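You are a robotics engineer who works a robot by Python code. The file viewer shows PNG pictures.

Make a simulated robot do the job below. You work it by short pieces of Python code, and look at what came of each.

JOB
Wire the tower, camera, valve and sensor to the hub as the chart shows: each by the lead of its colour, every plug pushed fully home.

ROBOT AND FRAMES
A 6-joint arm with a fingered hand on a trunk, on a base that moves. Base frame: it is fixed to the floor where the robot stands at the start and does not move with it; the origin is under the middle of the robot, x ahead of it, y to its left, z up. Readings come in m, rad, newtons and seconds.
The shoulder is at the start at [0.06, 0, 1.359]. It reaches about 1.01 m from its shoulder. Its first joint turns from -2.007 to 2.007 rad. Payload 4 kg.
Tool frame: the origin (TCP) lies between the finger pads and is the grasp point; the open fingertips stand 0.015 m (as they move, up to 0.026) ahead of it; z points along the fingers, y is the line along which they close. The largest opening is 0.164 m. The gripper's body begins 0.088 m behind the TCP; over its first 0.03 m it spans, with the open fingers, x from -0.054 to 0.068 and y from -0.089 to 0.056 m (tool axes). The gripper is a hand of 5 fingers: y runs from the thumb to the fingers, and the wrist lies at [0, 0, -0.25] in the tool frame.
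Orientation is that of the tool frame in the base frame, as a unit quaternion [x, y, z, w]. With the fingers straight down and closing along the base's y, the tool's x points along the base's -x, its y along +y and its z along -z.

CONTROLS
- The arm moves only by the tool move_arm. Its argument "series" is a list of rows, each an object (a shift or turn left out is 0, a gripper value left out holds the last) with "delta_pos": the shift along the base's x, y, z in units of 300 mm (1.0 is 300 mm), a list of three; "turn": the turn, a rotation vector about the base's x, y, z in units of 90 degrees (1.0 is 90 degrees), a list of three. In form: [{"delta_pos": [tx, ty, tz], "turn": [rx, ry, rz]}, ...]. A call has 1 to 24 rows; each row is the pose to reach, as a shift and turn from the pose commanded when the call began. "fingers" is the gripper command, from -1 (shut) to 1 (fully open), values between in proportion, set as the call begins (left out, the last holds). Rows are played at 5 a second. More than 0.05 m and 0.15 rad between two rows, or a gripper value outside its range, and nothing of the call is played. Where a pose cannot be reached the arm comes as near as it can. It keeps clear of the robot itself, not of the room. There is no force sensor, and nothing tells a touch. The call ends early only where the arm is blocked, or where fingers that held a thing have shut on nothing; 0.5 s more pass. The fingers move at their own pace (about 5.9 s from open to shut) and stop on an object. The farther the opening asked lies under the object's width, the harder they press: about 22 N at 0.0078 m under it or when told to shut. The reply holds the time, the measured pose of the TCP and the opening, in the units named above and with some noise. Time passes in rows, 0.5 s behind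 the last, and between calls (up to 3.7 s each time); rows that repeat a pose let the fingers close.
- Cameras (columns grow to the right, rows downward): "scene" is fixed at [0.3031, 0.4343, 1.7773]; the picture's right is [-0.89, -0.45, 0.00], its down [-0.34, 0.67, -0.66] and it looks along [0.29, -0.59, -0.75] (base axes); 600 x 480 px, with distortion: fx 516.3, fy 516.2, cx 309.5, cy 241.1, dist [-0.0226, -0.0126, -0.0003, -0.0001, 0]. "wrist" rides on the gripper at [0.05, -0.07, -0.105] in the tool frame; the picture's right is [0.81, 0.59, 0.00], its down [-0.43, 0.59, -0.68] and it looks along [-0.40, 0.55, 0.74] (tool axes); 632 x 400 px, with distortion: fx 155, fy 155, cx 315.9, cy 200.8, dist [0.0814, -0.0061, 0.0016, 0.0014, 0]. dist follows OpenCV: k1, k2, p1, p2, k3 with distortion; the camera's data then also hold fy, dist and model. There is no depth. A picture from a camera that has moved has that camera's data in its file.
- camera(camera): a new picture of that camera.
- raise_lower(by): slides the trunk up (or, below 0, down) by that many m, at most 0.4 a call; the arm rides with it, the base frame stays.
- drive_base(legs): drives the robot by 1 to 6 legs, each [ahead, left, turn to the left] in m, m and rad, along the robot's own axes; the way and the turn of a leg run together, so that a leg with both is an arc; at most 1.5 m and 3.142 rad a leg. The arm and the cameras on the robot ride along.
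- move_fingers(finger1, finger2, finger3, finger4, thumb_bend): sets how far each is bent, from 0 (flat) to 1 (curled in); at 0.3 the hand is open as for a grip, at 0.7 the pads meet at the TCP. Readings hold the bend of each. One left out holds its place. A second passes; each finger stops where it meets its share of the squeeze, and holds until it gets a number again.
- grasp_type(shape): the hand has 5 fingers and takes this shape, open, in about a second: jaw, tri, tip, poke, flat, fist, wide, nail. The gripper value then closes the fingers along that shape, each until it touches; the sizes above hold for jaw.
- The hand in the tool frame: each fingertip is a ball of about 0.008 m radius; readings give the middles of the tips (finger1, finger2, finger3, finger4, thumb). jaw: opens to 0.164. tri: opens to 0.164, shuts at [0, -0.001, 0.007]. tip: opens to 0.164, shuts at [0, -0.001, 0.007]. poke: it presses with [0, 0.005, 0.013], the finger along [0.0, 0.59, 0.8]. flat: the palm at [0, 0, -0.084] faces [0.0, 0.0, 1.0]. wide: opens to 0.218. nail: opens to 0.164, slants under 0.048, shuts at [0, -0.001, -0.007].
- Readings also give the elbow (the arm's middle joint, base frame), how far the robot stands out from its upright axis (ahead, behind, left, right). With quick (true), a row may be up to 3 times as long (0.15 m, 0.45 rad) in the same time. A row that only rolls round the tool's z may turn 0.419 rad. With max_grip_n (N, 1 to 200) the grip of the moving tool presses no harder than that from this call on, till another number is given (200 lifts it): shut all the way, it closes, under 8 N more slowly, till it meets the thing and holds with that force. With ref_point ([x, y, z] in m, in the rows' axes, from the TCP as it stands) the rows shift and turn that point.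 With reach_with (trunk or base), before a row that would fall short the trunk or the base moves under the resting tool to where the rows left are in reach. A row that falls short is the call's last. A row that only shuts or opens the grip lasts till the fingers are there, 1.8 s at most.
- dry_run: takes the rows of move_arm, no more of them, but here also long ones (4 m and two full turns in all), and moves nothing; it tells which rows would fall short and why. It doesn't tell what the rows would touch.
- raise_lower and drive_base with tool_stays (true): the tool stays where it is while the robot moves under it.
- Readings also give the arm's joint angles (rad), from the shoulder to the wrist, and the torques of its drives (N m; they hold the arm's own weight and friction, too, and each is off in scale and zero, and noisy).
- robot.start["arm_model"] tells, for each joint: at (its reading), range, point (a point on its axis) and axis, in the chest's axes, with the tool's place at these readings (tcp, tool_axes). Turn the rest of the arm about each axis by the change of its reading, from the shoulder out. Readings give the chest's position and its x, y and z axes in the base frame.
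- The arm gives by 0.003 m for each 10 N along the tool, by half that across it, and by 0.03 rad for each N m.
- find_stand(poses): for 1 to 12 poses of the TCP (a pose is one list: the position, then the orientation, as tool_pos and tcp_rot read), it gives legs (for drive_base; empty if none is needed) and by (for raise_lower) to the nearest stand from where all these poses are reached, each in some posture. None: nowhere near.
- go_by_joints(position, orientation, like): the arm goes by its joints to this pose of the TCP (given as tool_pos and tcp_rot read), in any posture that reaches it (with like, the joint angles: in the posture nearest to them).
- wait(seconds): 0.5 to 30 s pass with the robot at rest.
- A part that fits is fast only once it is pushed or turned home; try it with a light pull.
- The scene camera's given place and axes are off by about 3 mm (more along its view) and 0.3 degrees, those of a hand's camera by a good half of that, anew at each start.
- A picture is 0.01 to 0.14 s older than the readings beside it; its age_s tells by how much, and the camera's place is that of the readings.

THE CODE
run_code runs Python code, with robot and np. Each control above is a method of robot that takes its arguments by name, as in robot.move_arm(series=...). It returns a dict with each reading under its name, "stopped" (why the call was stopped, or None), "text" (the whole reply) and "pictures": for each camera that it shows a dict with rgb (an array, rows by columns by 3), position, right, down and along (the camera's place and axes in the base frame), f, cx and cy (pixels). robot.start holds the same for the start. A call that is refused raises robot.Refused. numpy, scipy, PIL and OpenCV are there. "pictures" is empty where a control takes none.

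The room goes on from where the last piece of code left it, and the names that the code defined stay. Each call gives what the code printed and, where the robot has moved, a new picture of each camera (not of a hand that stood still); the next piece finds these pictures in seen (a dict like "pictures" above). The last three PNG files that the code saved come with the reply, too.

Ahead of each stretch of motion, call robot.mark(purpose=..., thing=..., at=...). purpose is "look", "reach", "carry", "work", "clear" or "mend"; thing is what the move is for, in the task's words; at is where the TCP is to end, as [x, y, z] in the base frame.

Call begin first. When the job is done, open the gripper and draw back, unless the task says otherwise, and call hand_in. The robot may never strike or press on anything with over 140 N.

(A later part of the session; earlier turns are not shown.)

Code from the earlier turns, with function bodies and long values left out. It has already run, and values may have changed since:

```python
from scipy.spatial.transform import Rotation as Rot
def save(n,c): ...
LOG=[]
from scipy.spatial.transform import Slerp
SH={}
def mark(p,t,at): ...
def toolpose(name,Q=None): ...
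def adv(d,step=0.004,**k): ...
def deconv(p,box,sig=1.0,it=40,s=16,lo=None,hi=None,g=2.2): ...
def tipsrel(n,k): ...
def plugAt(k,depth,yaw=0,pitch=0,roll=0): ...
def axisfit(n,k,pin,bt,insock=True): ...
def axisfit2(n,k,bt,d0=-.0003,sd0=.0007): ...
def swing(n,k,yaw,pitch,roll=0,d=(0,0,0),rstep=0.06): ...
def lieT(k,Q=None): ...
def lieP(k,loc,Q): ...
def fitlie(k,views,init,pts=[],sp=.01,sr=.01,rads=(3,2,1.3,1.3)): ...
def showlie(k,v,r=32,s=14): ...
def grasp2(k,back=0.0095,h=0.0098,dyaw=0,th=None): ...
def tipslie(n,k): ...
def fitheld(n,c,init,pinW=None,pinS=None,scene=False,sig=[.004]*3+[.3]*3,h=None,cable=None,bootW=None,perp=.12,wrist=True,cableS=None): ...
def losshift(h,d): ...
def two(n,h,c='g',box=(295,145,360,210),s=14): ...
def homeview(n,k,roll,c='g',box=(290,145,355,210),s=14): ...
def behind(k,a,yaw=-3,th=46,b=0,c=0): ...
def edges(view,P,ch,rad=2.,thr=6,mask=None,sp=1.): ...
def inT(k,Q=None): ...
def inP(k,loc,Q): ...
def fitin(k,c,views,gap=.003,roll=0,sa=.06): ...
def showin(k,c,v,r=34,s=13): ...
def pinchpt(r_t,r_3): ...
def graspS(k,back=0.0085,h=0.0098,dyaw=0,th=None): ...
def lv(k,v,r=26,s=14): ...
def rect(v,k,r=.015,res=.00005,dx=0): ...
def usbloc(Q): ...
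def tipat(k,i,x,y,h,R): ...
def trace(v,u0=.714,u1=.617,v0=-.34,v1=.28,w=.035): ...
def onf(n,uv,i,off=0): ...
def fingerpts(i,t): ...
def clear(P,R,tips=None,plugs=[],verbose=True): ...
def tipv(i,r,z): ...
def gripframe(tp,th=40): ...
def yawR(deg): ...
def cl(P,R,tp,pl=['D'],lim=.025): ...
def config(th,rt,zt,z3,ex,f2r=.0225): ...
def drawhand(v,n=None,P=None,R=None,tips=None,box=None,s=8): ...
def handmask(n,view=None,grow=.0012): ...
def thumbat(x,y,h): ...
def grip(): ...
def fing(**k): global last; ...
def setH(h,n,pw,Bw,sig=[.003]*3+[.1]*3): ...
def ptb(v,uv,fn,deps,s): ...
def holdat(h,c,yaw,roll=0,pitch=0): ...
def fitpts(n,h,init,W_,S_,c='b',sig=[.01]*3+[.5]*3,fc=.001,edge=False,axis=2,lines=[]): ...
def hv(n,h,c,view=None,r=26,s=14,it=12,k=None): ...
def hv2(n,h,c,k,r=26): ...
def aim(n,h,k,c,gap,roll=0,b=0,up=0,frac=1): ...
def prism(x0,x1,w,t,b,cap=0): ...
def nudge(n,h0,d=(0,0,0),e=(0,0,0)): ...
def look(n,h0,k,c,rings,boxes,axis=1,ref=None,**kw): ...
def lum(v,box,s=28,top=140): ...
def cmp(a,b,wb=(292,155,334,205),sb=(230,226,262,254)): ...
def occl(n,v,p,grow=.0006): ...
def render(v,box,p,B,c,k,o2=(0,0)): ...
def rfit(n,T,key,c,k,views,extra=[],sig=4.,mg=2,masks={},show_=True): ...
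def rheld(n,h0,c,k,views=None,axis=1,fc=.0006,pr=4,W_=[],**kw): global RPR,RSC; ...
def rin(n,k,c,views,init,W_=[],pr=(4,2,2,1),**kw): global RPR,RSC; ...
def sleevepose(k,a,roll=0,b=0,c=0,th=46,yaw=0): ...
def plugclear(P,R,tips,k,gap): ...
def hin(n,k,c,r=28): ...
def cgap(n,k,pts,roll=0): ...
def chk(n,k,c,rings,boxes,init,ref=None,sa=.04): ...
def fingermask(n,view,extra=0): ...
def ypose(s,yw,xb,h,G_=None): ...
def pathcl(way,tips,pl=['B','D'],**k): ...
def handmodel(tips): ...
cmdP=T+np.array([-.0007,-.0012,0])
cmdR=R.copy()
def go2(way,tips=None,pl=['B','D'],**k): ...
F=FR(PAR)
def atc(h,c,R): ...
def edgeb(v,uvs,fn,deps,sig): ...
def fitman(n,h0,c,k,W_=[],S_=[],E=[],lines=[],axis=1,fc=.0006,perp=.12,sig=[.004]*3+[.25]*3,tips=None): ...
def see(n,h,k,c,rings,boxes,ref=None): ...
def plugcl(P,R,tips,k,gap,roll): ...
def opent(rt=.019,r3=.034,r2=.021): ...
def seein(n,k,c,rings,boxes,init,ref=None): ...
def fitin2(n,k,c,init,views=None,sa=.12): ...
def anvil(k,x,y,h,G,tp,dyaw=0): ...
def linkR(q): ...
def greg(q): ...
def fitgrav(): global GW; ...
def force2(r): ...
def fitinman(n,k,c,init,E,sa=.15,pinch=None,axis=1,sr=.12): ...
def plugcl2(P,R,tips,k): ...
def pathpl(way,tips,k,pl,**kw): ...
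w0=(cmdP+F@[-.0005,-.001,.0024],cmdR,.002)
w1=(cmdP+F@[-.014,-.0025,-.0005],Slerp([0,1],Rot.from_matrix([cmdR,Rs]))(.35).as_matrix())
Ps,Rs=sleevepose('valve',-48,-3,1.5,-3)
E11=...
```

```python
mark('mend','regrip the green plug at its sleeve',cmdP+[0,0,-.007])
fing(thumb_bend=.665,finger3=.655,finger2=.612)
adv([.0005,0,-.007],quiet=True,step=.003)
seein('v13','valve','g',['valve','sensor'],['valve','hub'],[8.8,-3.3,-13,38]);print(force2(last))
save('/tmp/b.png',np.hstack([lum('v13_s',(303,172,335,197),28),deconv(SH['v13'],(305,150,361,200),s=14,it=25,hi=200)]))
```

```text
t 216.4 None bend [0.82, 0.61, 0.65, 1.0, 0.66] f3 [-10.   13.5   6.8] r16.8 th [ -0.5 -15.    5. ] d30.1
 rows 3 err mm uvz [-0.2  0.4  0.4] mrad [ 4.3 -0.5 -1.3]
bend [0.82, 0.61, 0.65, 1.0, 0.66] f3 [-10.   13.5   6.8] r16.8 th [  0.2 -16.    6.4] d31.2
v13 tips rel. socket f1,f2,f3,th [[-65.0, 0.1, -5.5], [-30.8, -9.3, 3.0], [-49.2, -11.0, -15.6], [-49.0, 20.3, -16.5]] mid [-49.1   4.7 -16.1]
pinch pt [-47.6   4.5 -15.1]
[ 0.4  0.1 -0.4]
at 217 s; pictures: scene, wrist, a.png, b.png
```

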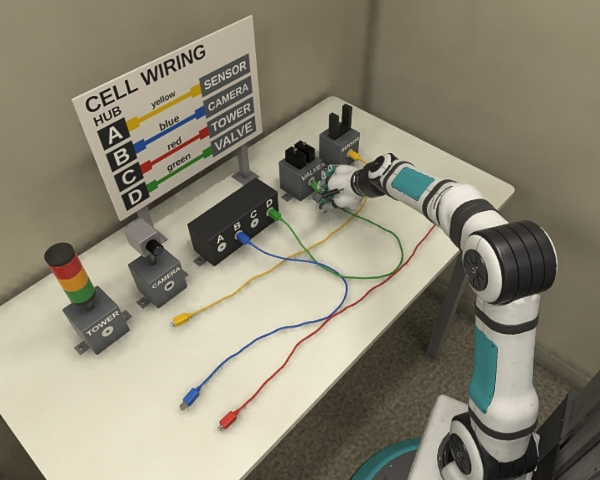

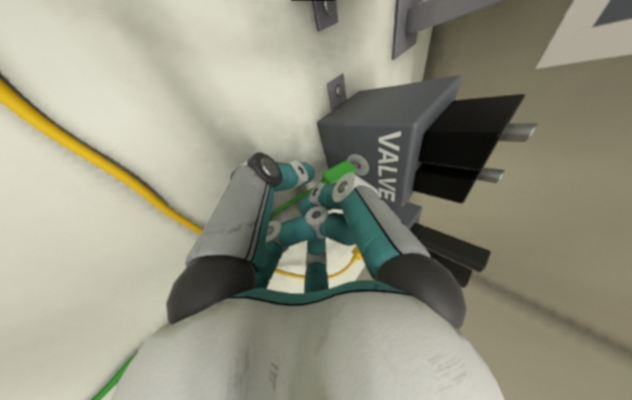

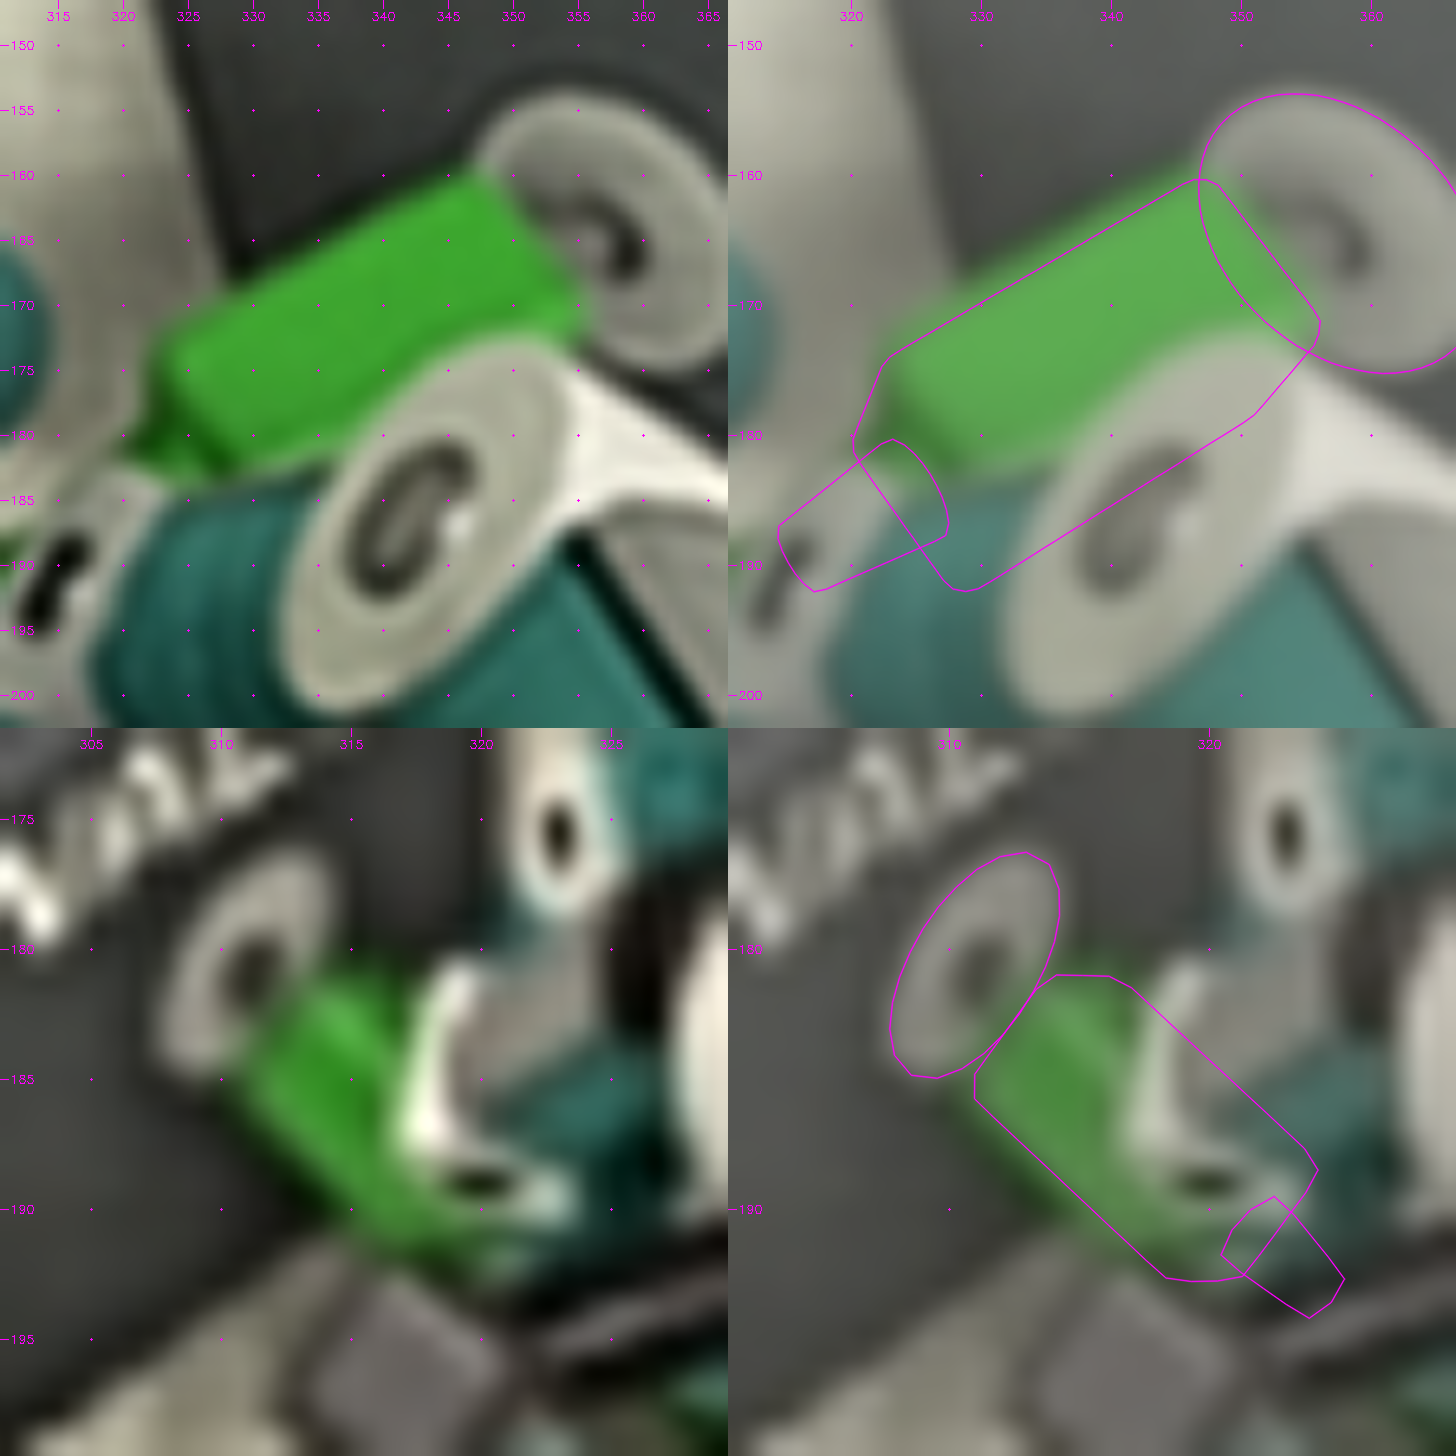

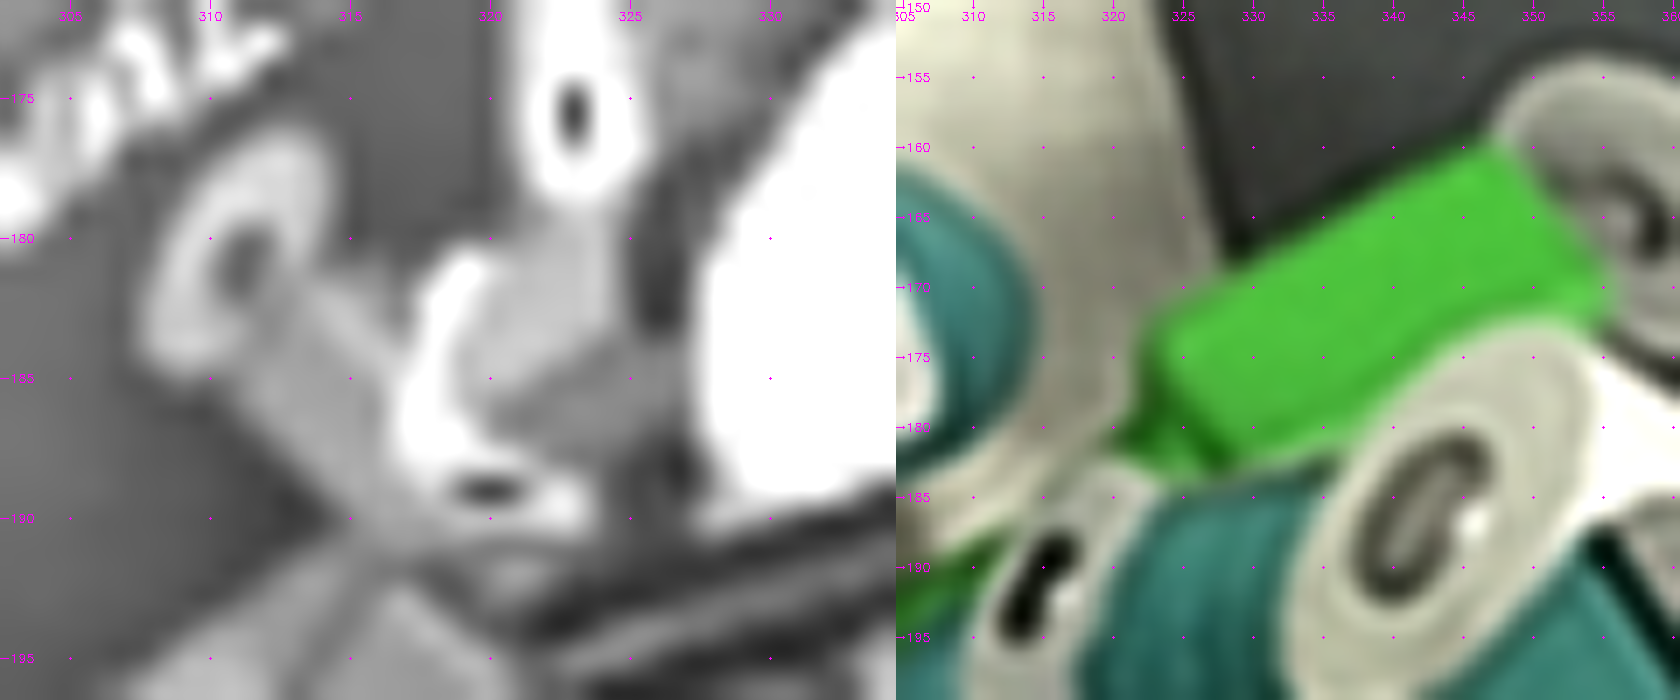

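```python
fing(thumb_bend=.698,finger3=.708)
seein('v14','valve','g',['valve','sensor'],['valve','hub'],[8.8,-3.3,-13,38]);print(force2(last))
```

```text
t 218.6 None bend [0.82, 0.61, 0.69, 1.0, 0.7] f3 [-5.3  7.7  7.2] r9.3 th [  0.5 -11.2   7.5] d19.8
bend [0.82, 0.61, 0.69, 1.0, 0.7] f3 [-5.3  7.7  7.2] r9.3 th [  0.5 -11.2   7.5] d19.8
v14 tips rel. socket f1,f2,f3,th [[-65.4, -1.4, -6.1], [-31.3, -9.3, 3.2], [-47.5, -3.9, -14.2], [-47.4, 15.9, -15.6]] mid [-47.5   6.  -14.9]
pinch pt [-48.1   4.6 -14.9]
[-0.6  0.1  0.8]
at 219 s; pictures: scene, wrist, a.png
```

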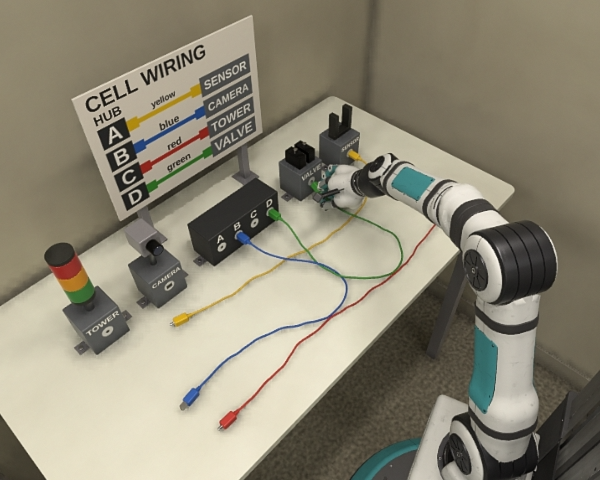

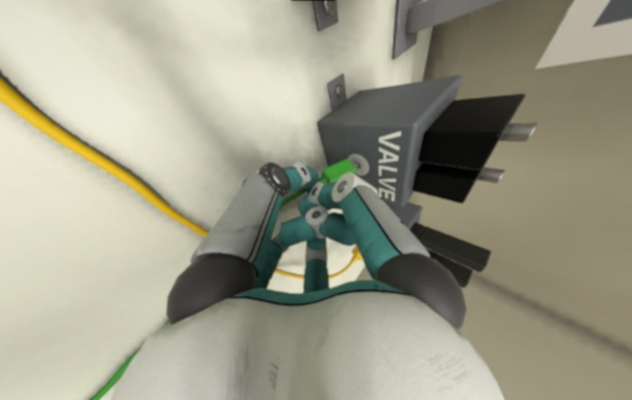

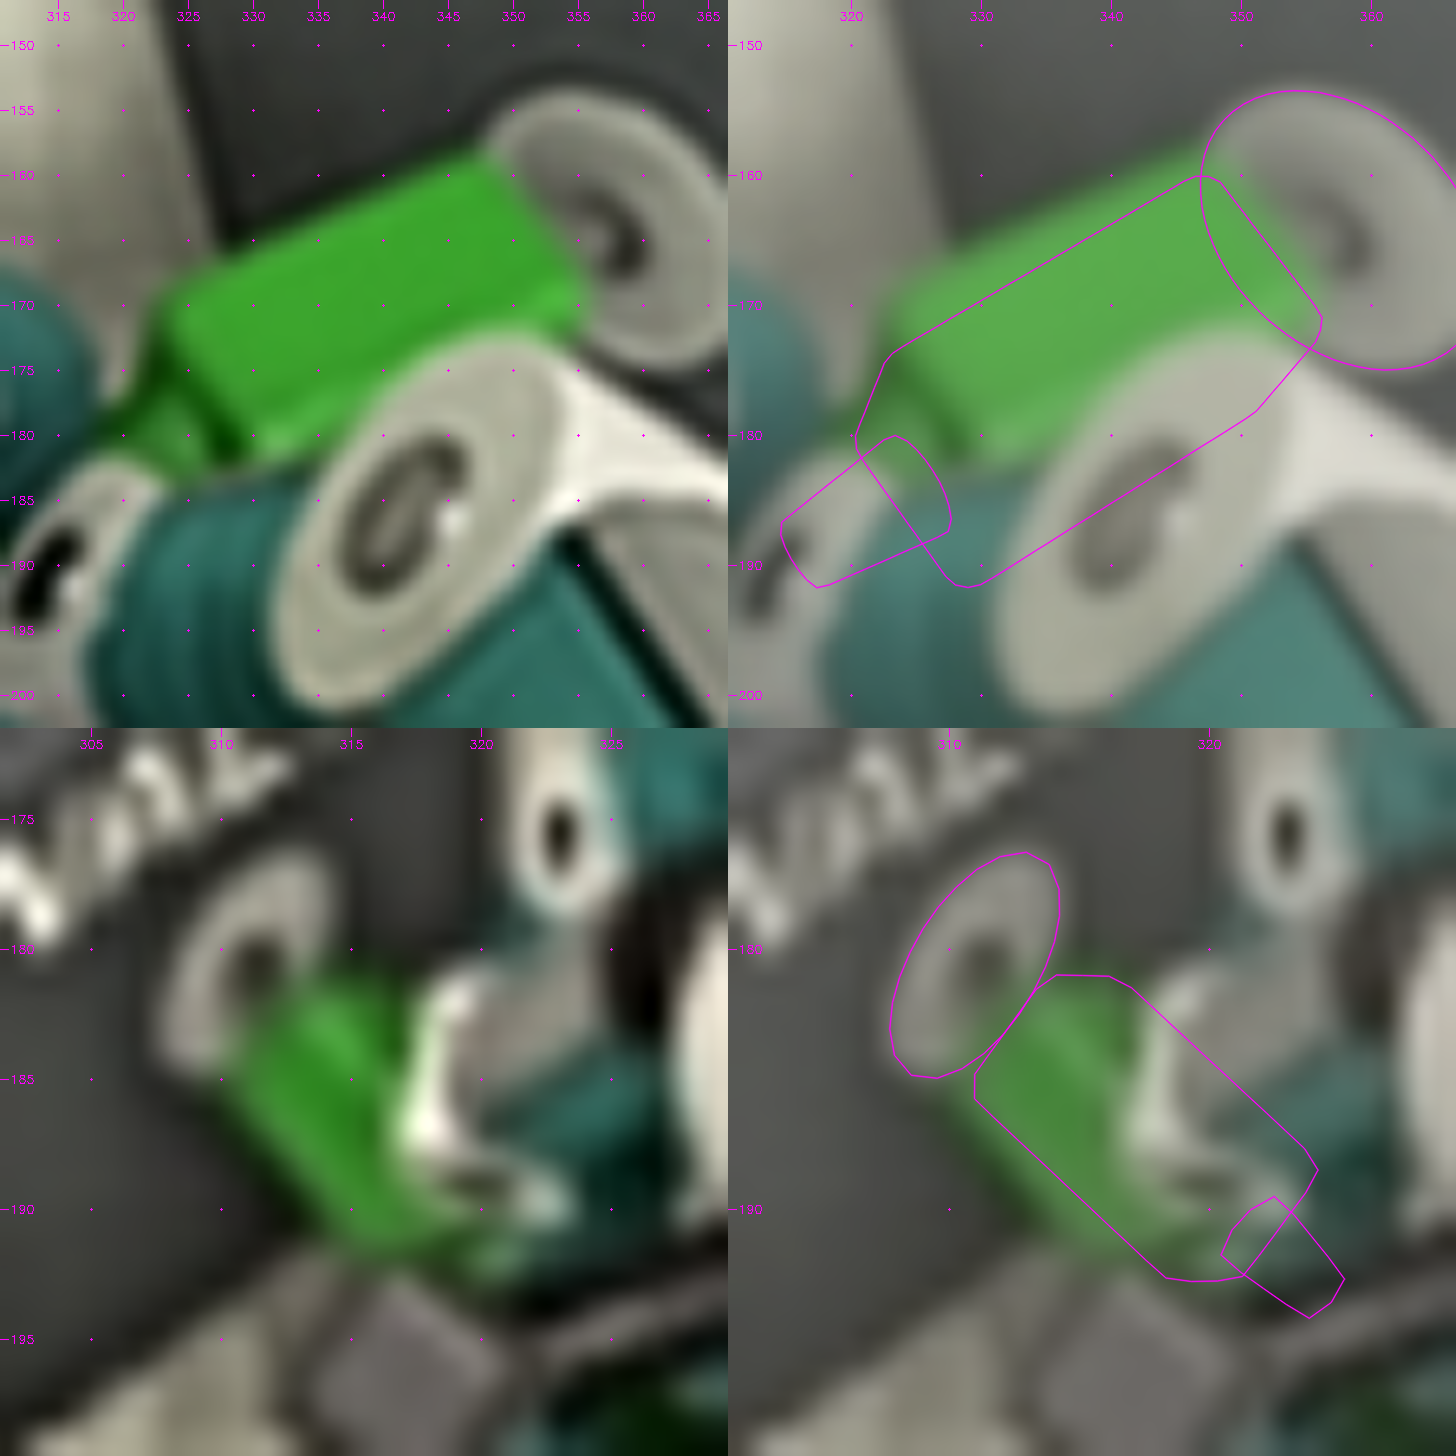

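```python
fing(thumb_bend=.71)
P0=cmdP.copy()
mark('work','push the green plug home in the valve',P0+F@[.014,-.005,.012])
go2([(P0+F@[.0003,-.0045,.012],cmdR)],step=.003)
seein('v15','valve','g',['valve','sensor'],['valve','hub'],[8.5,0,0,38]);print(force2(last))
```

```text
t 219.6 None bend [0.82, 0.61, 0.68, 1.0, 0.78] f3 [-5.  11.1  7.1] r12.2 th [ 0.6 -4.1  6.1] d16.2
5 rows min [0.83 0.27 0.   1.77 0.8  0.48 0.05] max [0.84 0.27 0.   1.79 0.84 0.5  0.08] maxstep 0.01 err 0.0
 rows 5 err mm uvz [ 1.7 -0.2  1.7] mrad [ 4.3  1.4 -1.6]
bend [0.83, 0.61, 0.68, 1.0, 0.77] f3 [-4.6 10.9  7.2] r11.8 th [ 0.   1.4 -0.1] d12.8
v15 tips rel. socket f1,f2,f3,th [[-64.1, -8.3, 7.8], [-29.5, -14.3, 15.4], [-44.5, -11.9, -0.3], [-48.7, -1.1, 5.3]] mid [-46.6  -6.5   2.5]
pinch pt [-46.2  -0.7  -2.3]
[-1.  -0.3  0.1]
at 221 s; pictures: scene, wrist, a.png
```

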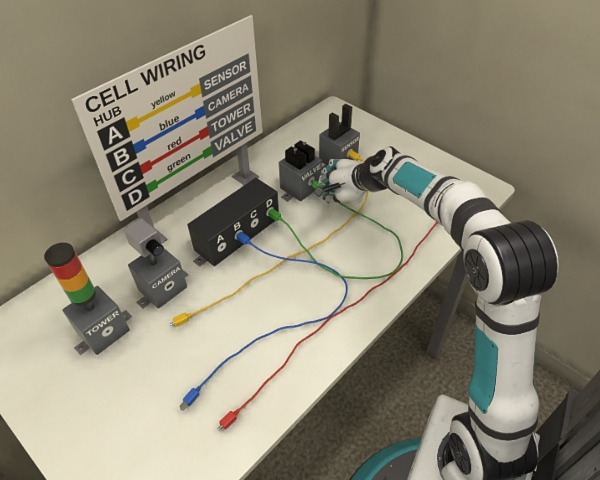

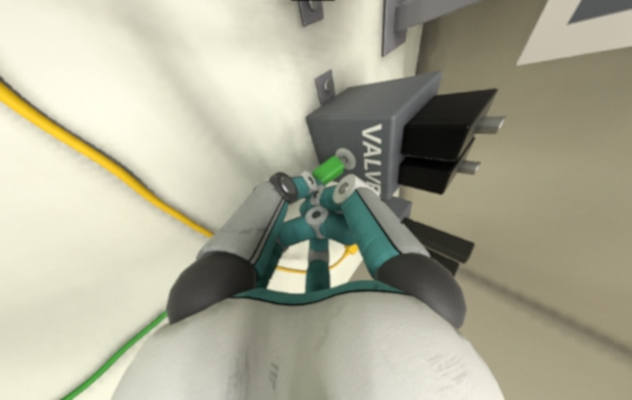

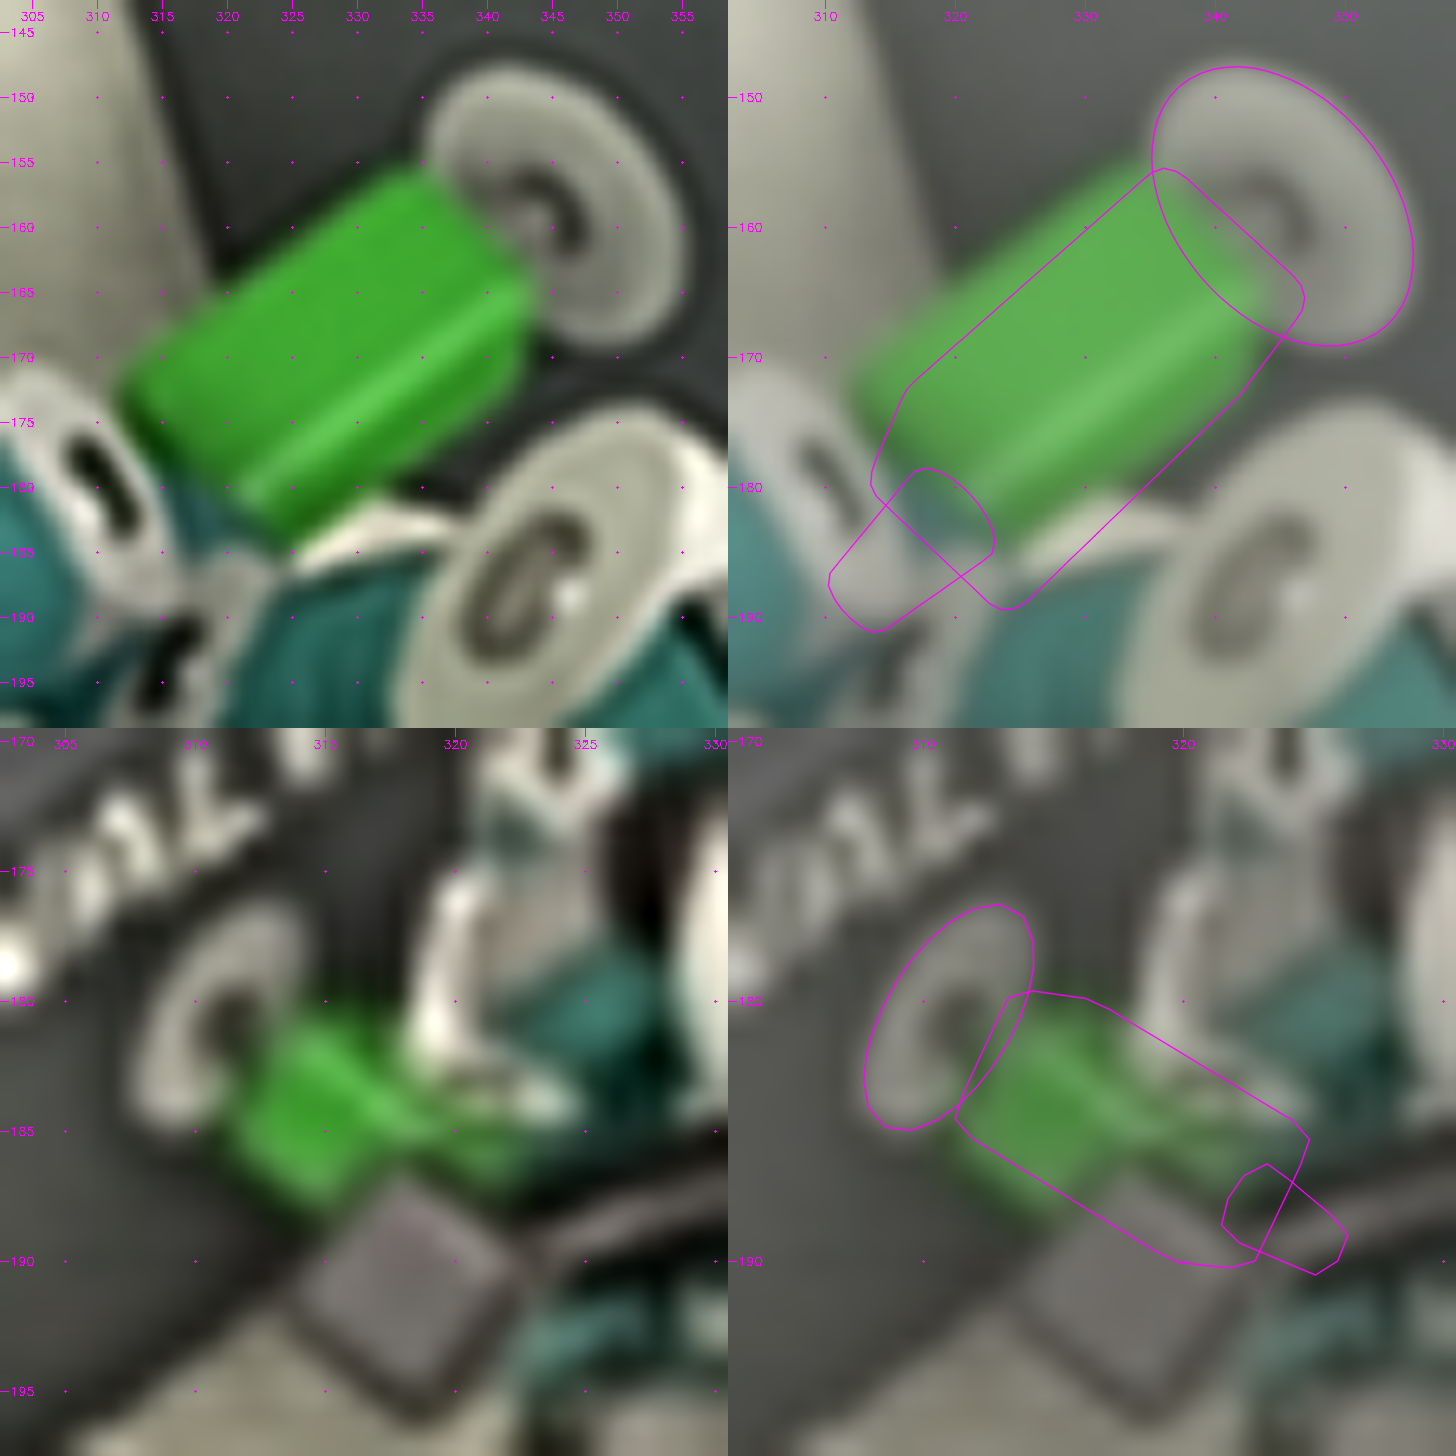

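```python
E15=[('','body',[(331,156.5),(322,163),(313,169.8),(336,156.6),(339.5,160.5),(343,164),(342.3,169),(337,175.3),(331,179.8),(326,184)],.4),('_s','body',[(312,186.3),(314.5,188),(311.8,183.5),(313.5,180.7),(316.5,180.3)],.3)]
fitinman('v15','valve','g',[9,-1,-5,38],E15,sa=.06)
T,R=toolpose('v15');print(plugcl2(T,R,last['fingertips'],'valve'))
save('/tmp/b.png',np.vstack([np.hstack([rect(v,k) for v,k in(('v4','valve'),('v11','valve'),('v15','valve'))]),np.hstack([rect(v,k) for v,k in(('y7','sensor'),('y11','sensor'),('g34','D'))])]))
```

```text
valve gap 9.28 +- 0.67 yaw,pitch,roll [-0.5 -8.  33.9] [1.7 2.1 2.4] sleeve [-45.8   0.4  -6.7] [[0.7, 0.4, -0.5, -0.1, -0.6, -0.5, -0.2, -0.3, -0.4, 0.4], [0.4, -0.2, 1.1, 0.8, 0.7]]
 tips in plug [[-38.0, 2.1, 19.0], [-2.6, -1.1, 24.4], [-19.7, -6.7, 12.0], [-23.2, 5.6, 11.1]]
{'f1': 7.3, 'f2': 8.8, 'f3': -0.4, 'f4': 21.9, 'th': 1.3}
at 221 s; pictures: a.png, b.png
```

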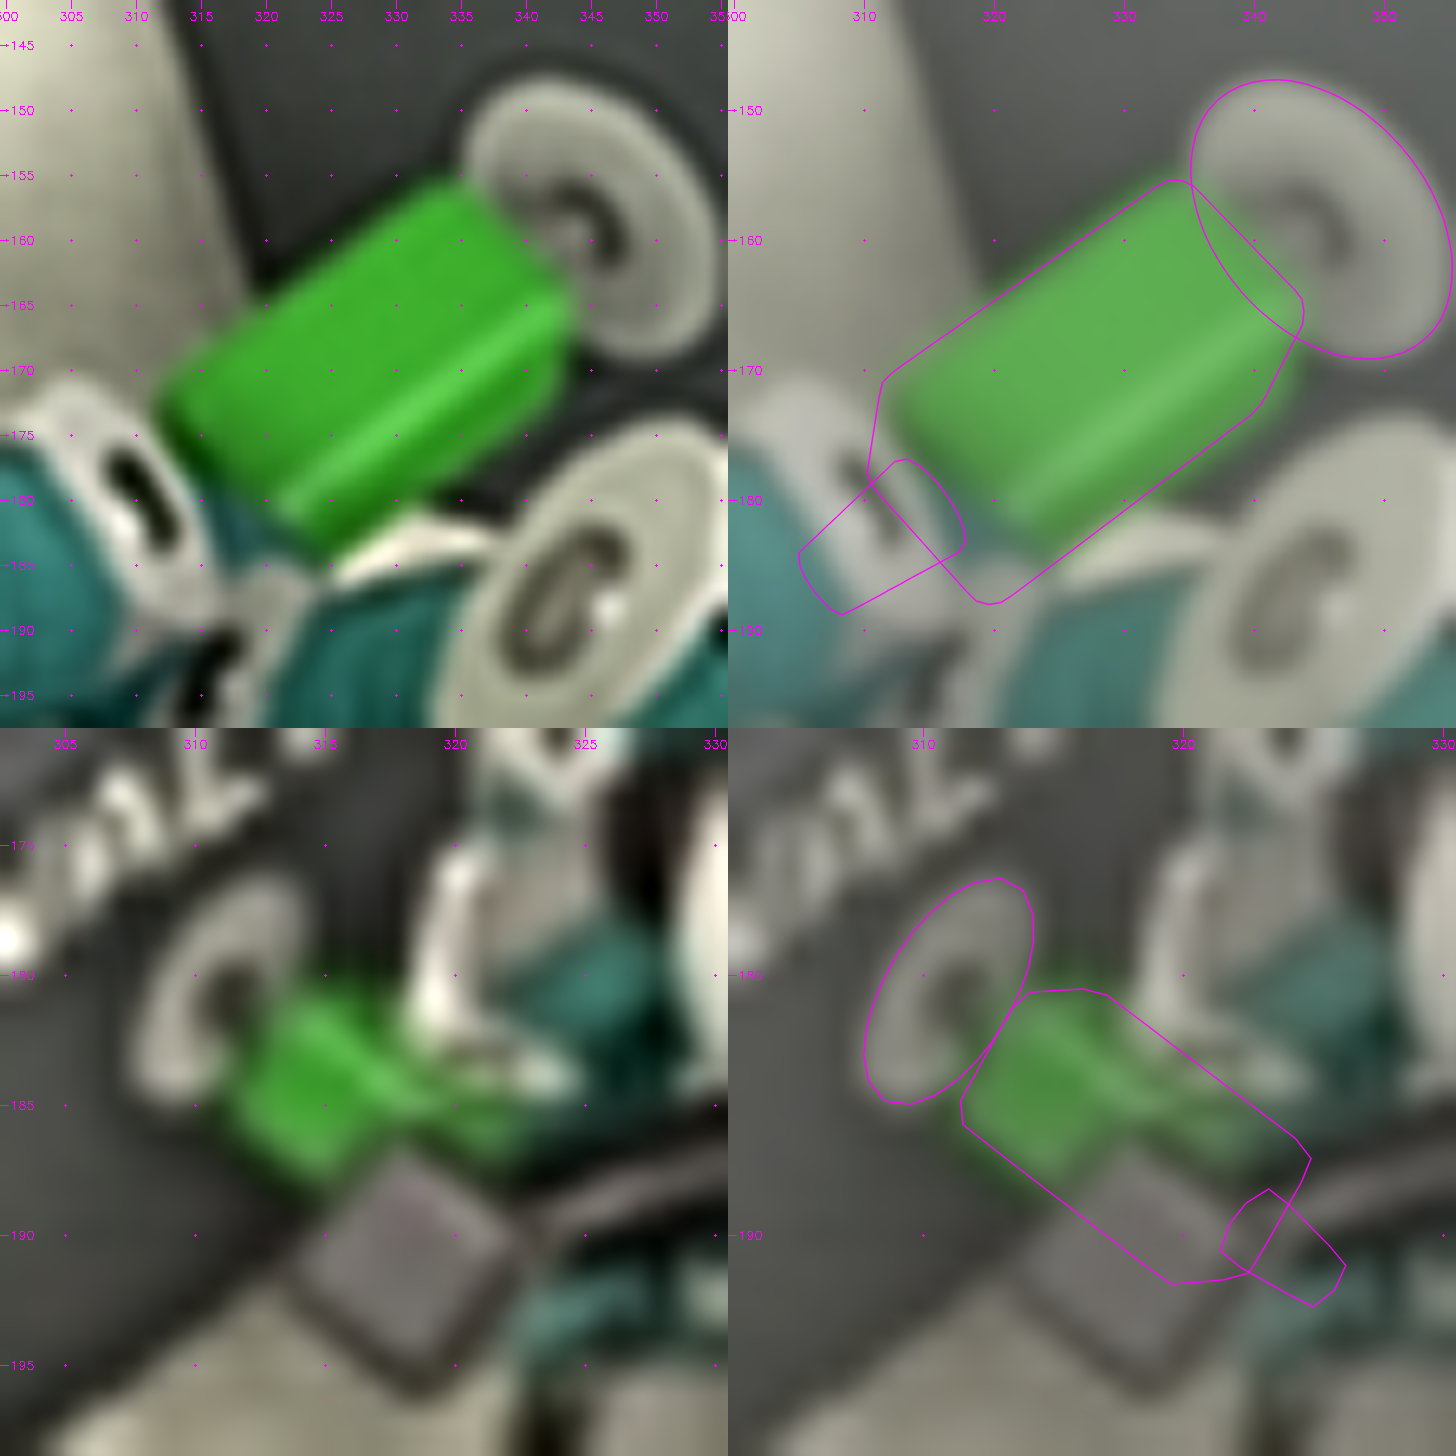

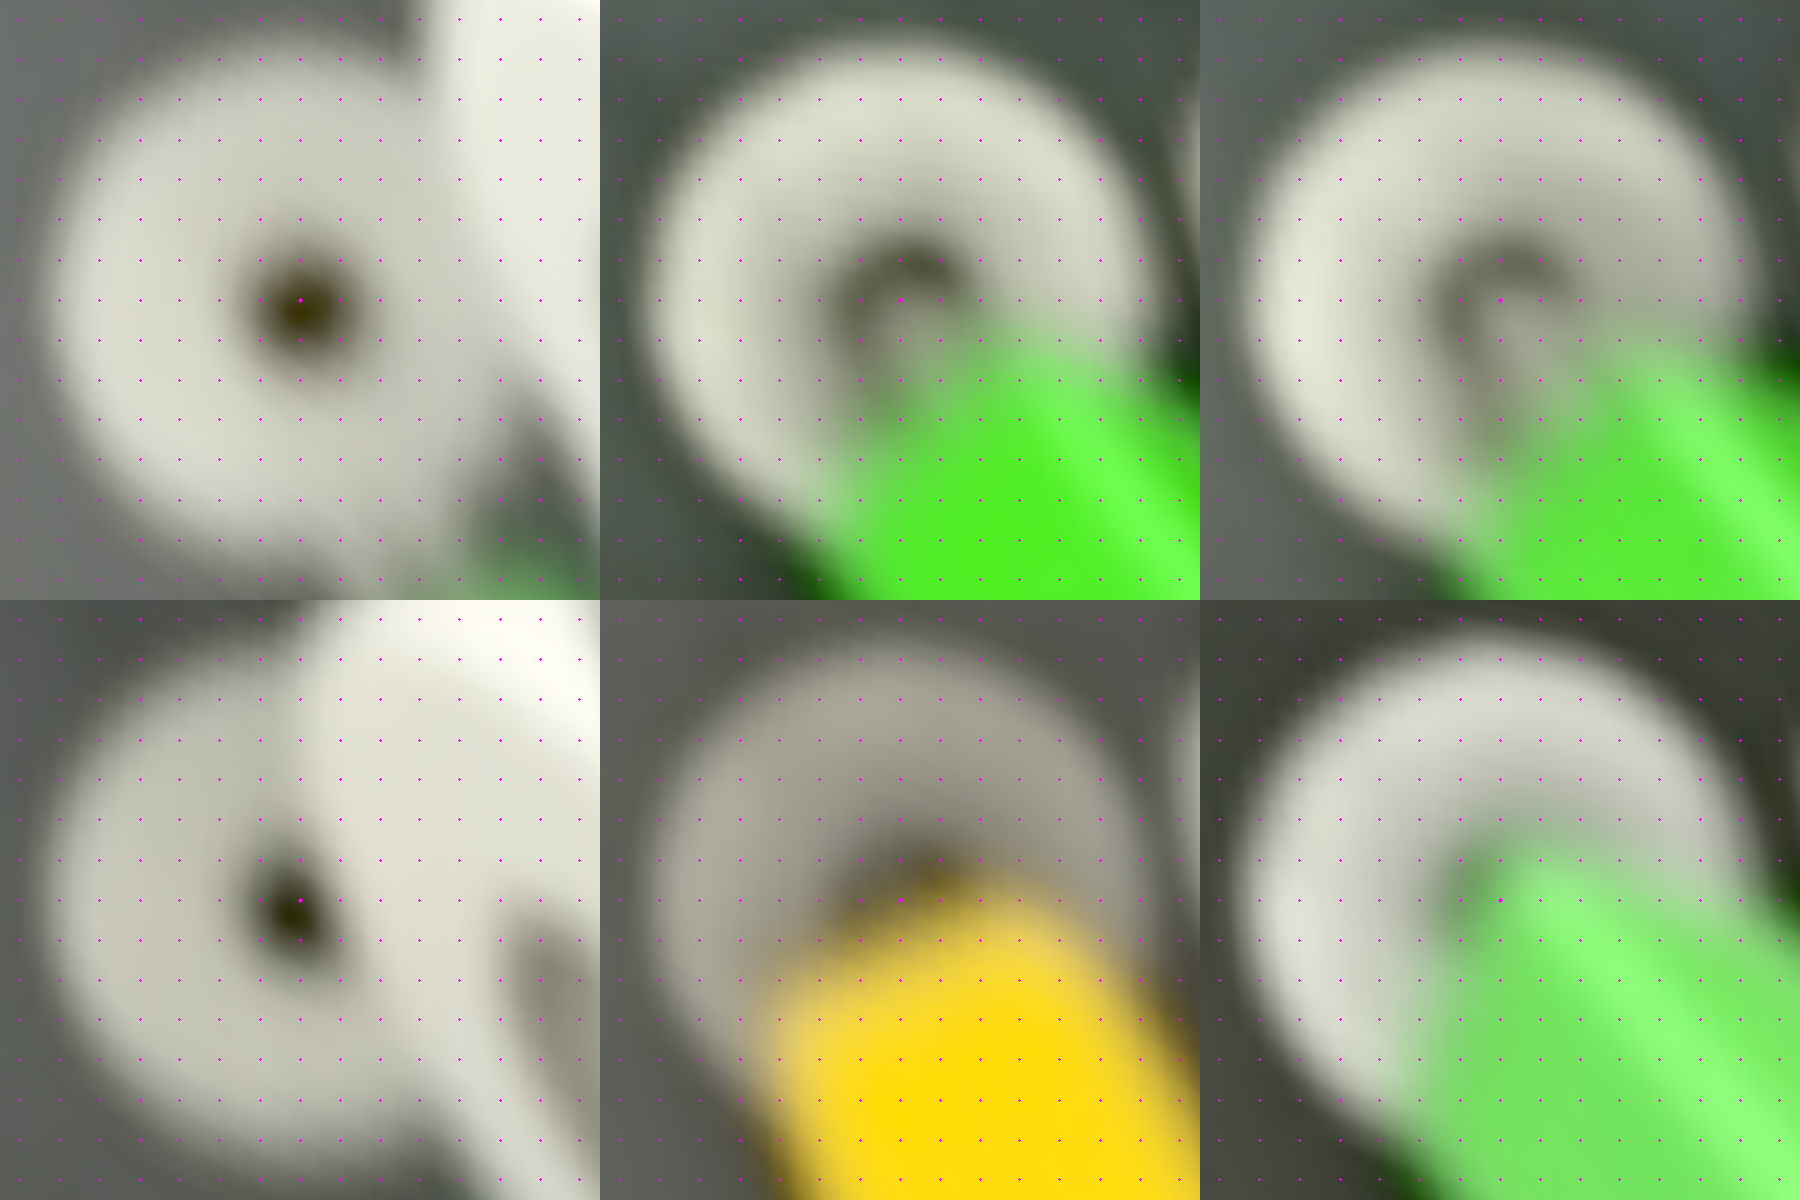

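```python
P0=cmdP.copy();mark('mend','regrip the green plug at its sleeve',P0+F@[-.003,.001,-.005])
go2([(P0+F@[-.001,-.0005,.002],cmdR),(P0+F@[-.0042,-.0005,.002],cmdR)],step=.0025)
fing(thumb_bend=.68,finger3=.685)
seein('v16','valve','g',['valve','sensor'],['valve','hub'],[9.3,-.5,-8,34]);print(force2(last))
```

```text
3 rows min [0.84 0.26 0.   1.77 0.8  0.5  0.08] max [0.84 0.27 0.   1.78 0.81 0.5  0.09] maxstep 0.01 err 0.0
 rows 3 err mm uvz [ 0.4 -1.4  0.8] mrad [ 4.3 -0.5 -1.3]
t 223.2 None bend [0.82, 0.61, 0.68, 1.0, 0.7] f3 [-6.9 10.3  5.8] r12.4 th [-0.4 -5.5 -0.4] d18.2
bend [0.82, 0.61, 0.68, 1.0, 0.7] f3 [-6.9 10.3  5.8] r12.4 th [-0.4 -5.5 -0.4] d18.2
v16 tips rel. socket f1,f2,f3,th [[-70.5, -5.9, 8.9], [-35.2, -14.8, 17.0], [-52.9, -12.6, 0.7], [-56.4, 4.7, 5.1]] mid [-54.6  -3.9   2.9]
pinch pt [-52.   -1.2  -0.7]
[-0.3  0.  -0.2]
at 223 s; pictures: scene, wrist, a.png
```

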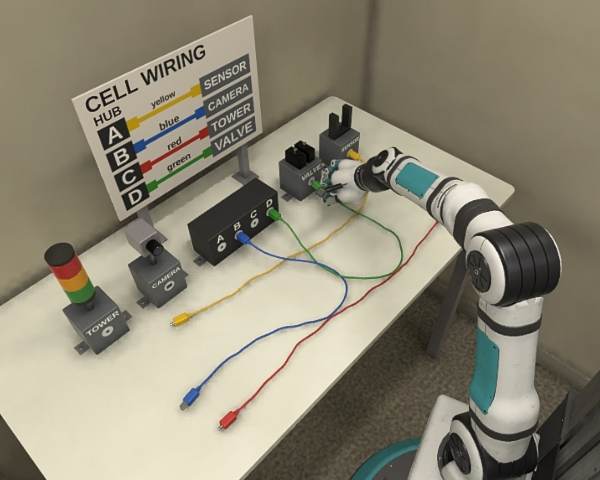

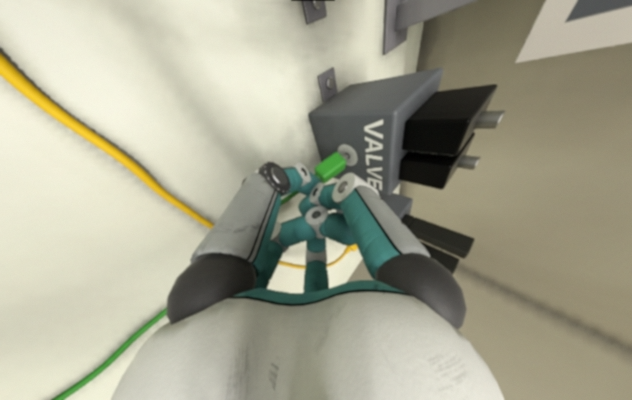

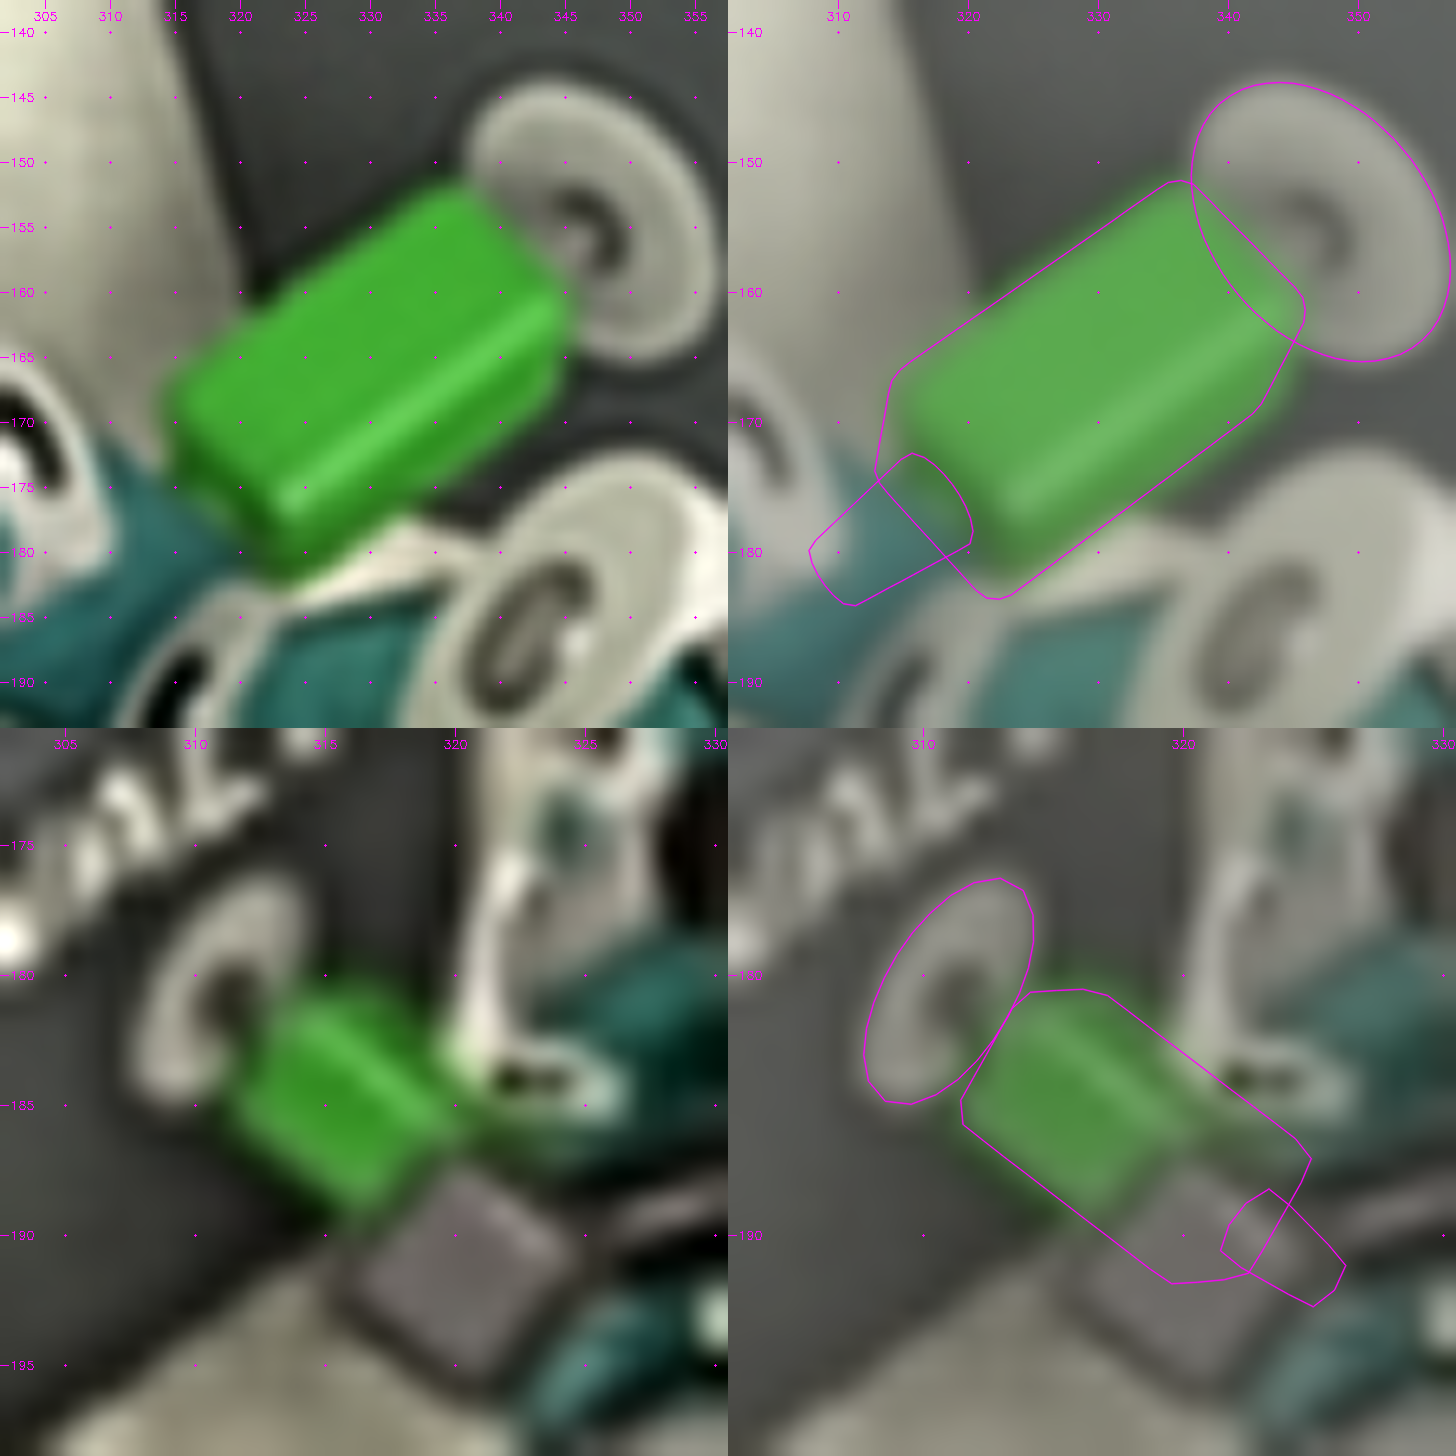

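```python
def settle():
    global last
    r=robot.wait(seconds=.5);last=r;LOG.append({k:v for k,v in r.items() if k!='pictures'});grip()
print([k for k in SH['v16']['reps'][-1]])
settle()
SH['v16']['r']['fingertips']=last['fingertips'];tipsrel('v16','valve')
save('/tmp/a.png',np.hstack([deconv(SH[v],(270,150,330,215),s=9,it=12) for v in('v14','v16','y13')]))
```

```text
['stopped', 'text', 'taken']
bend [0.82, 0.61, 0.68, 1.0, 0.7] f3 [-6.2  9.7  6.1] r11.5 th [-0.3 -5.3 -1.4] d17.8
v16 tips rel. socket f1,f2,f3,th [[-70.0, -7.8, 9.1], [-35.2, -14.8, 17.0], [-52.4, -11.8, 0.8], [-57.0, 4.6, 5.9]] mid [-54.7  -3.6   3.3]
at 224 s; pictures: scene, wrist, a.png
```

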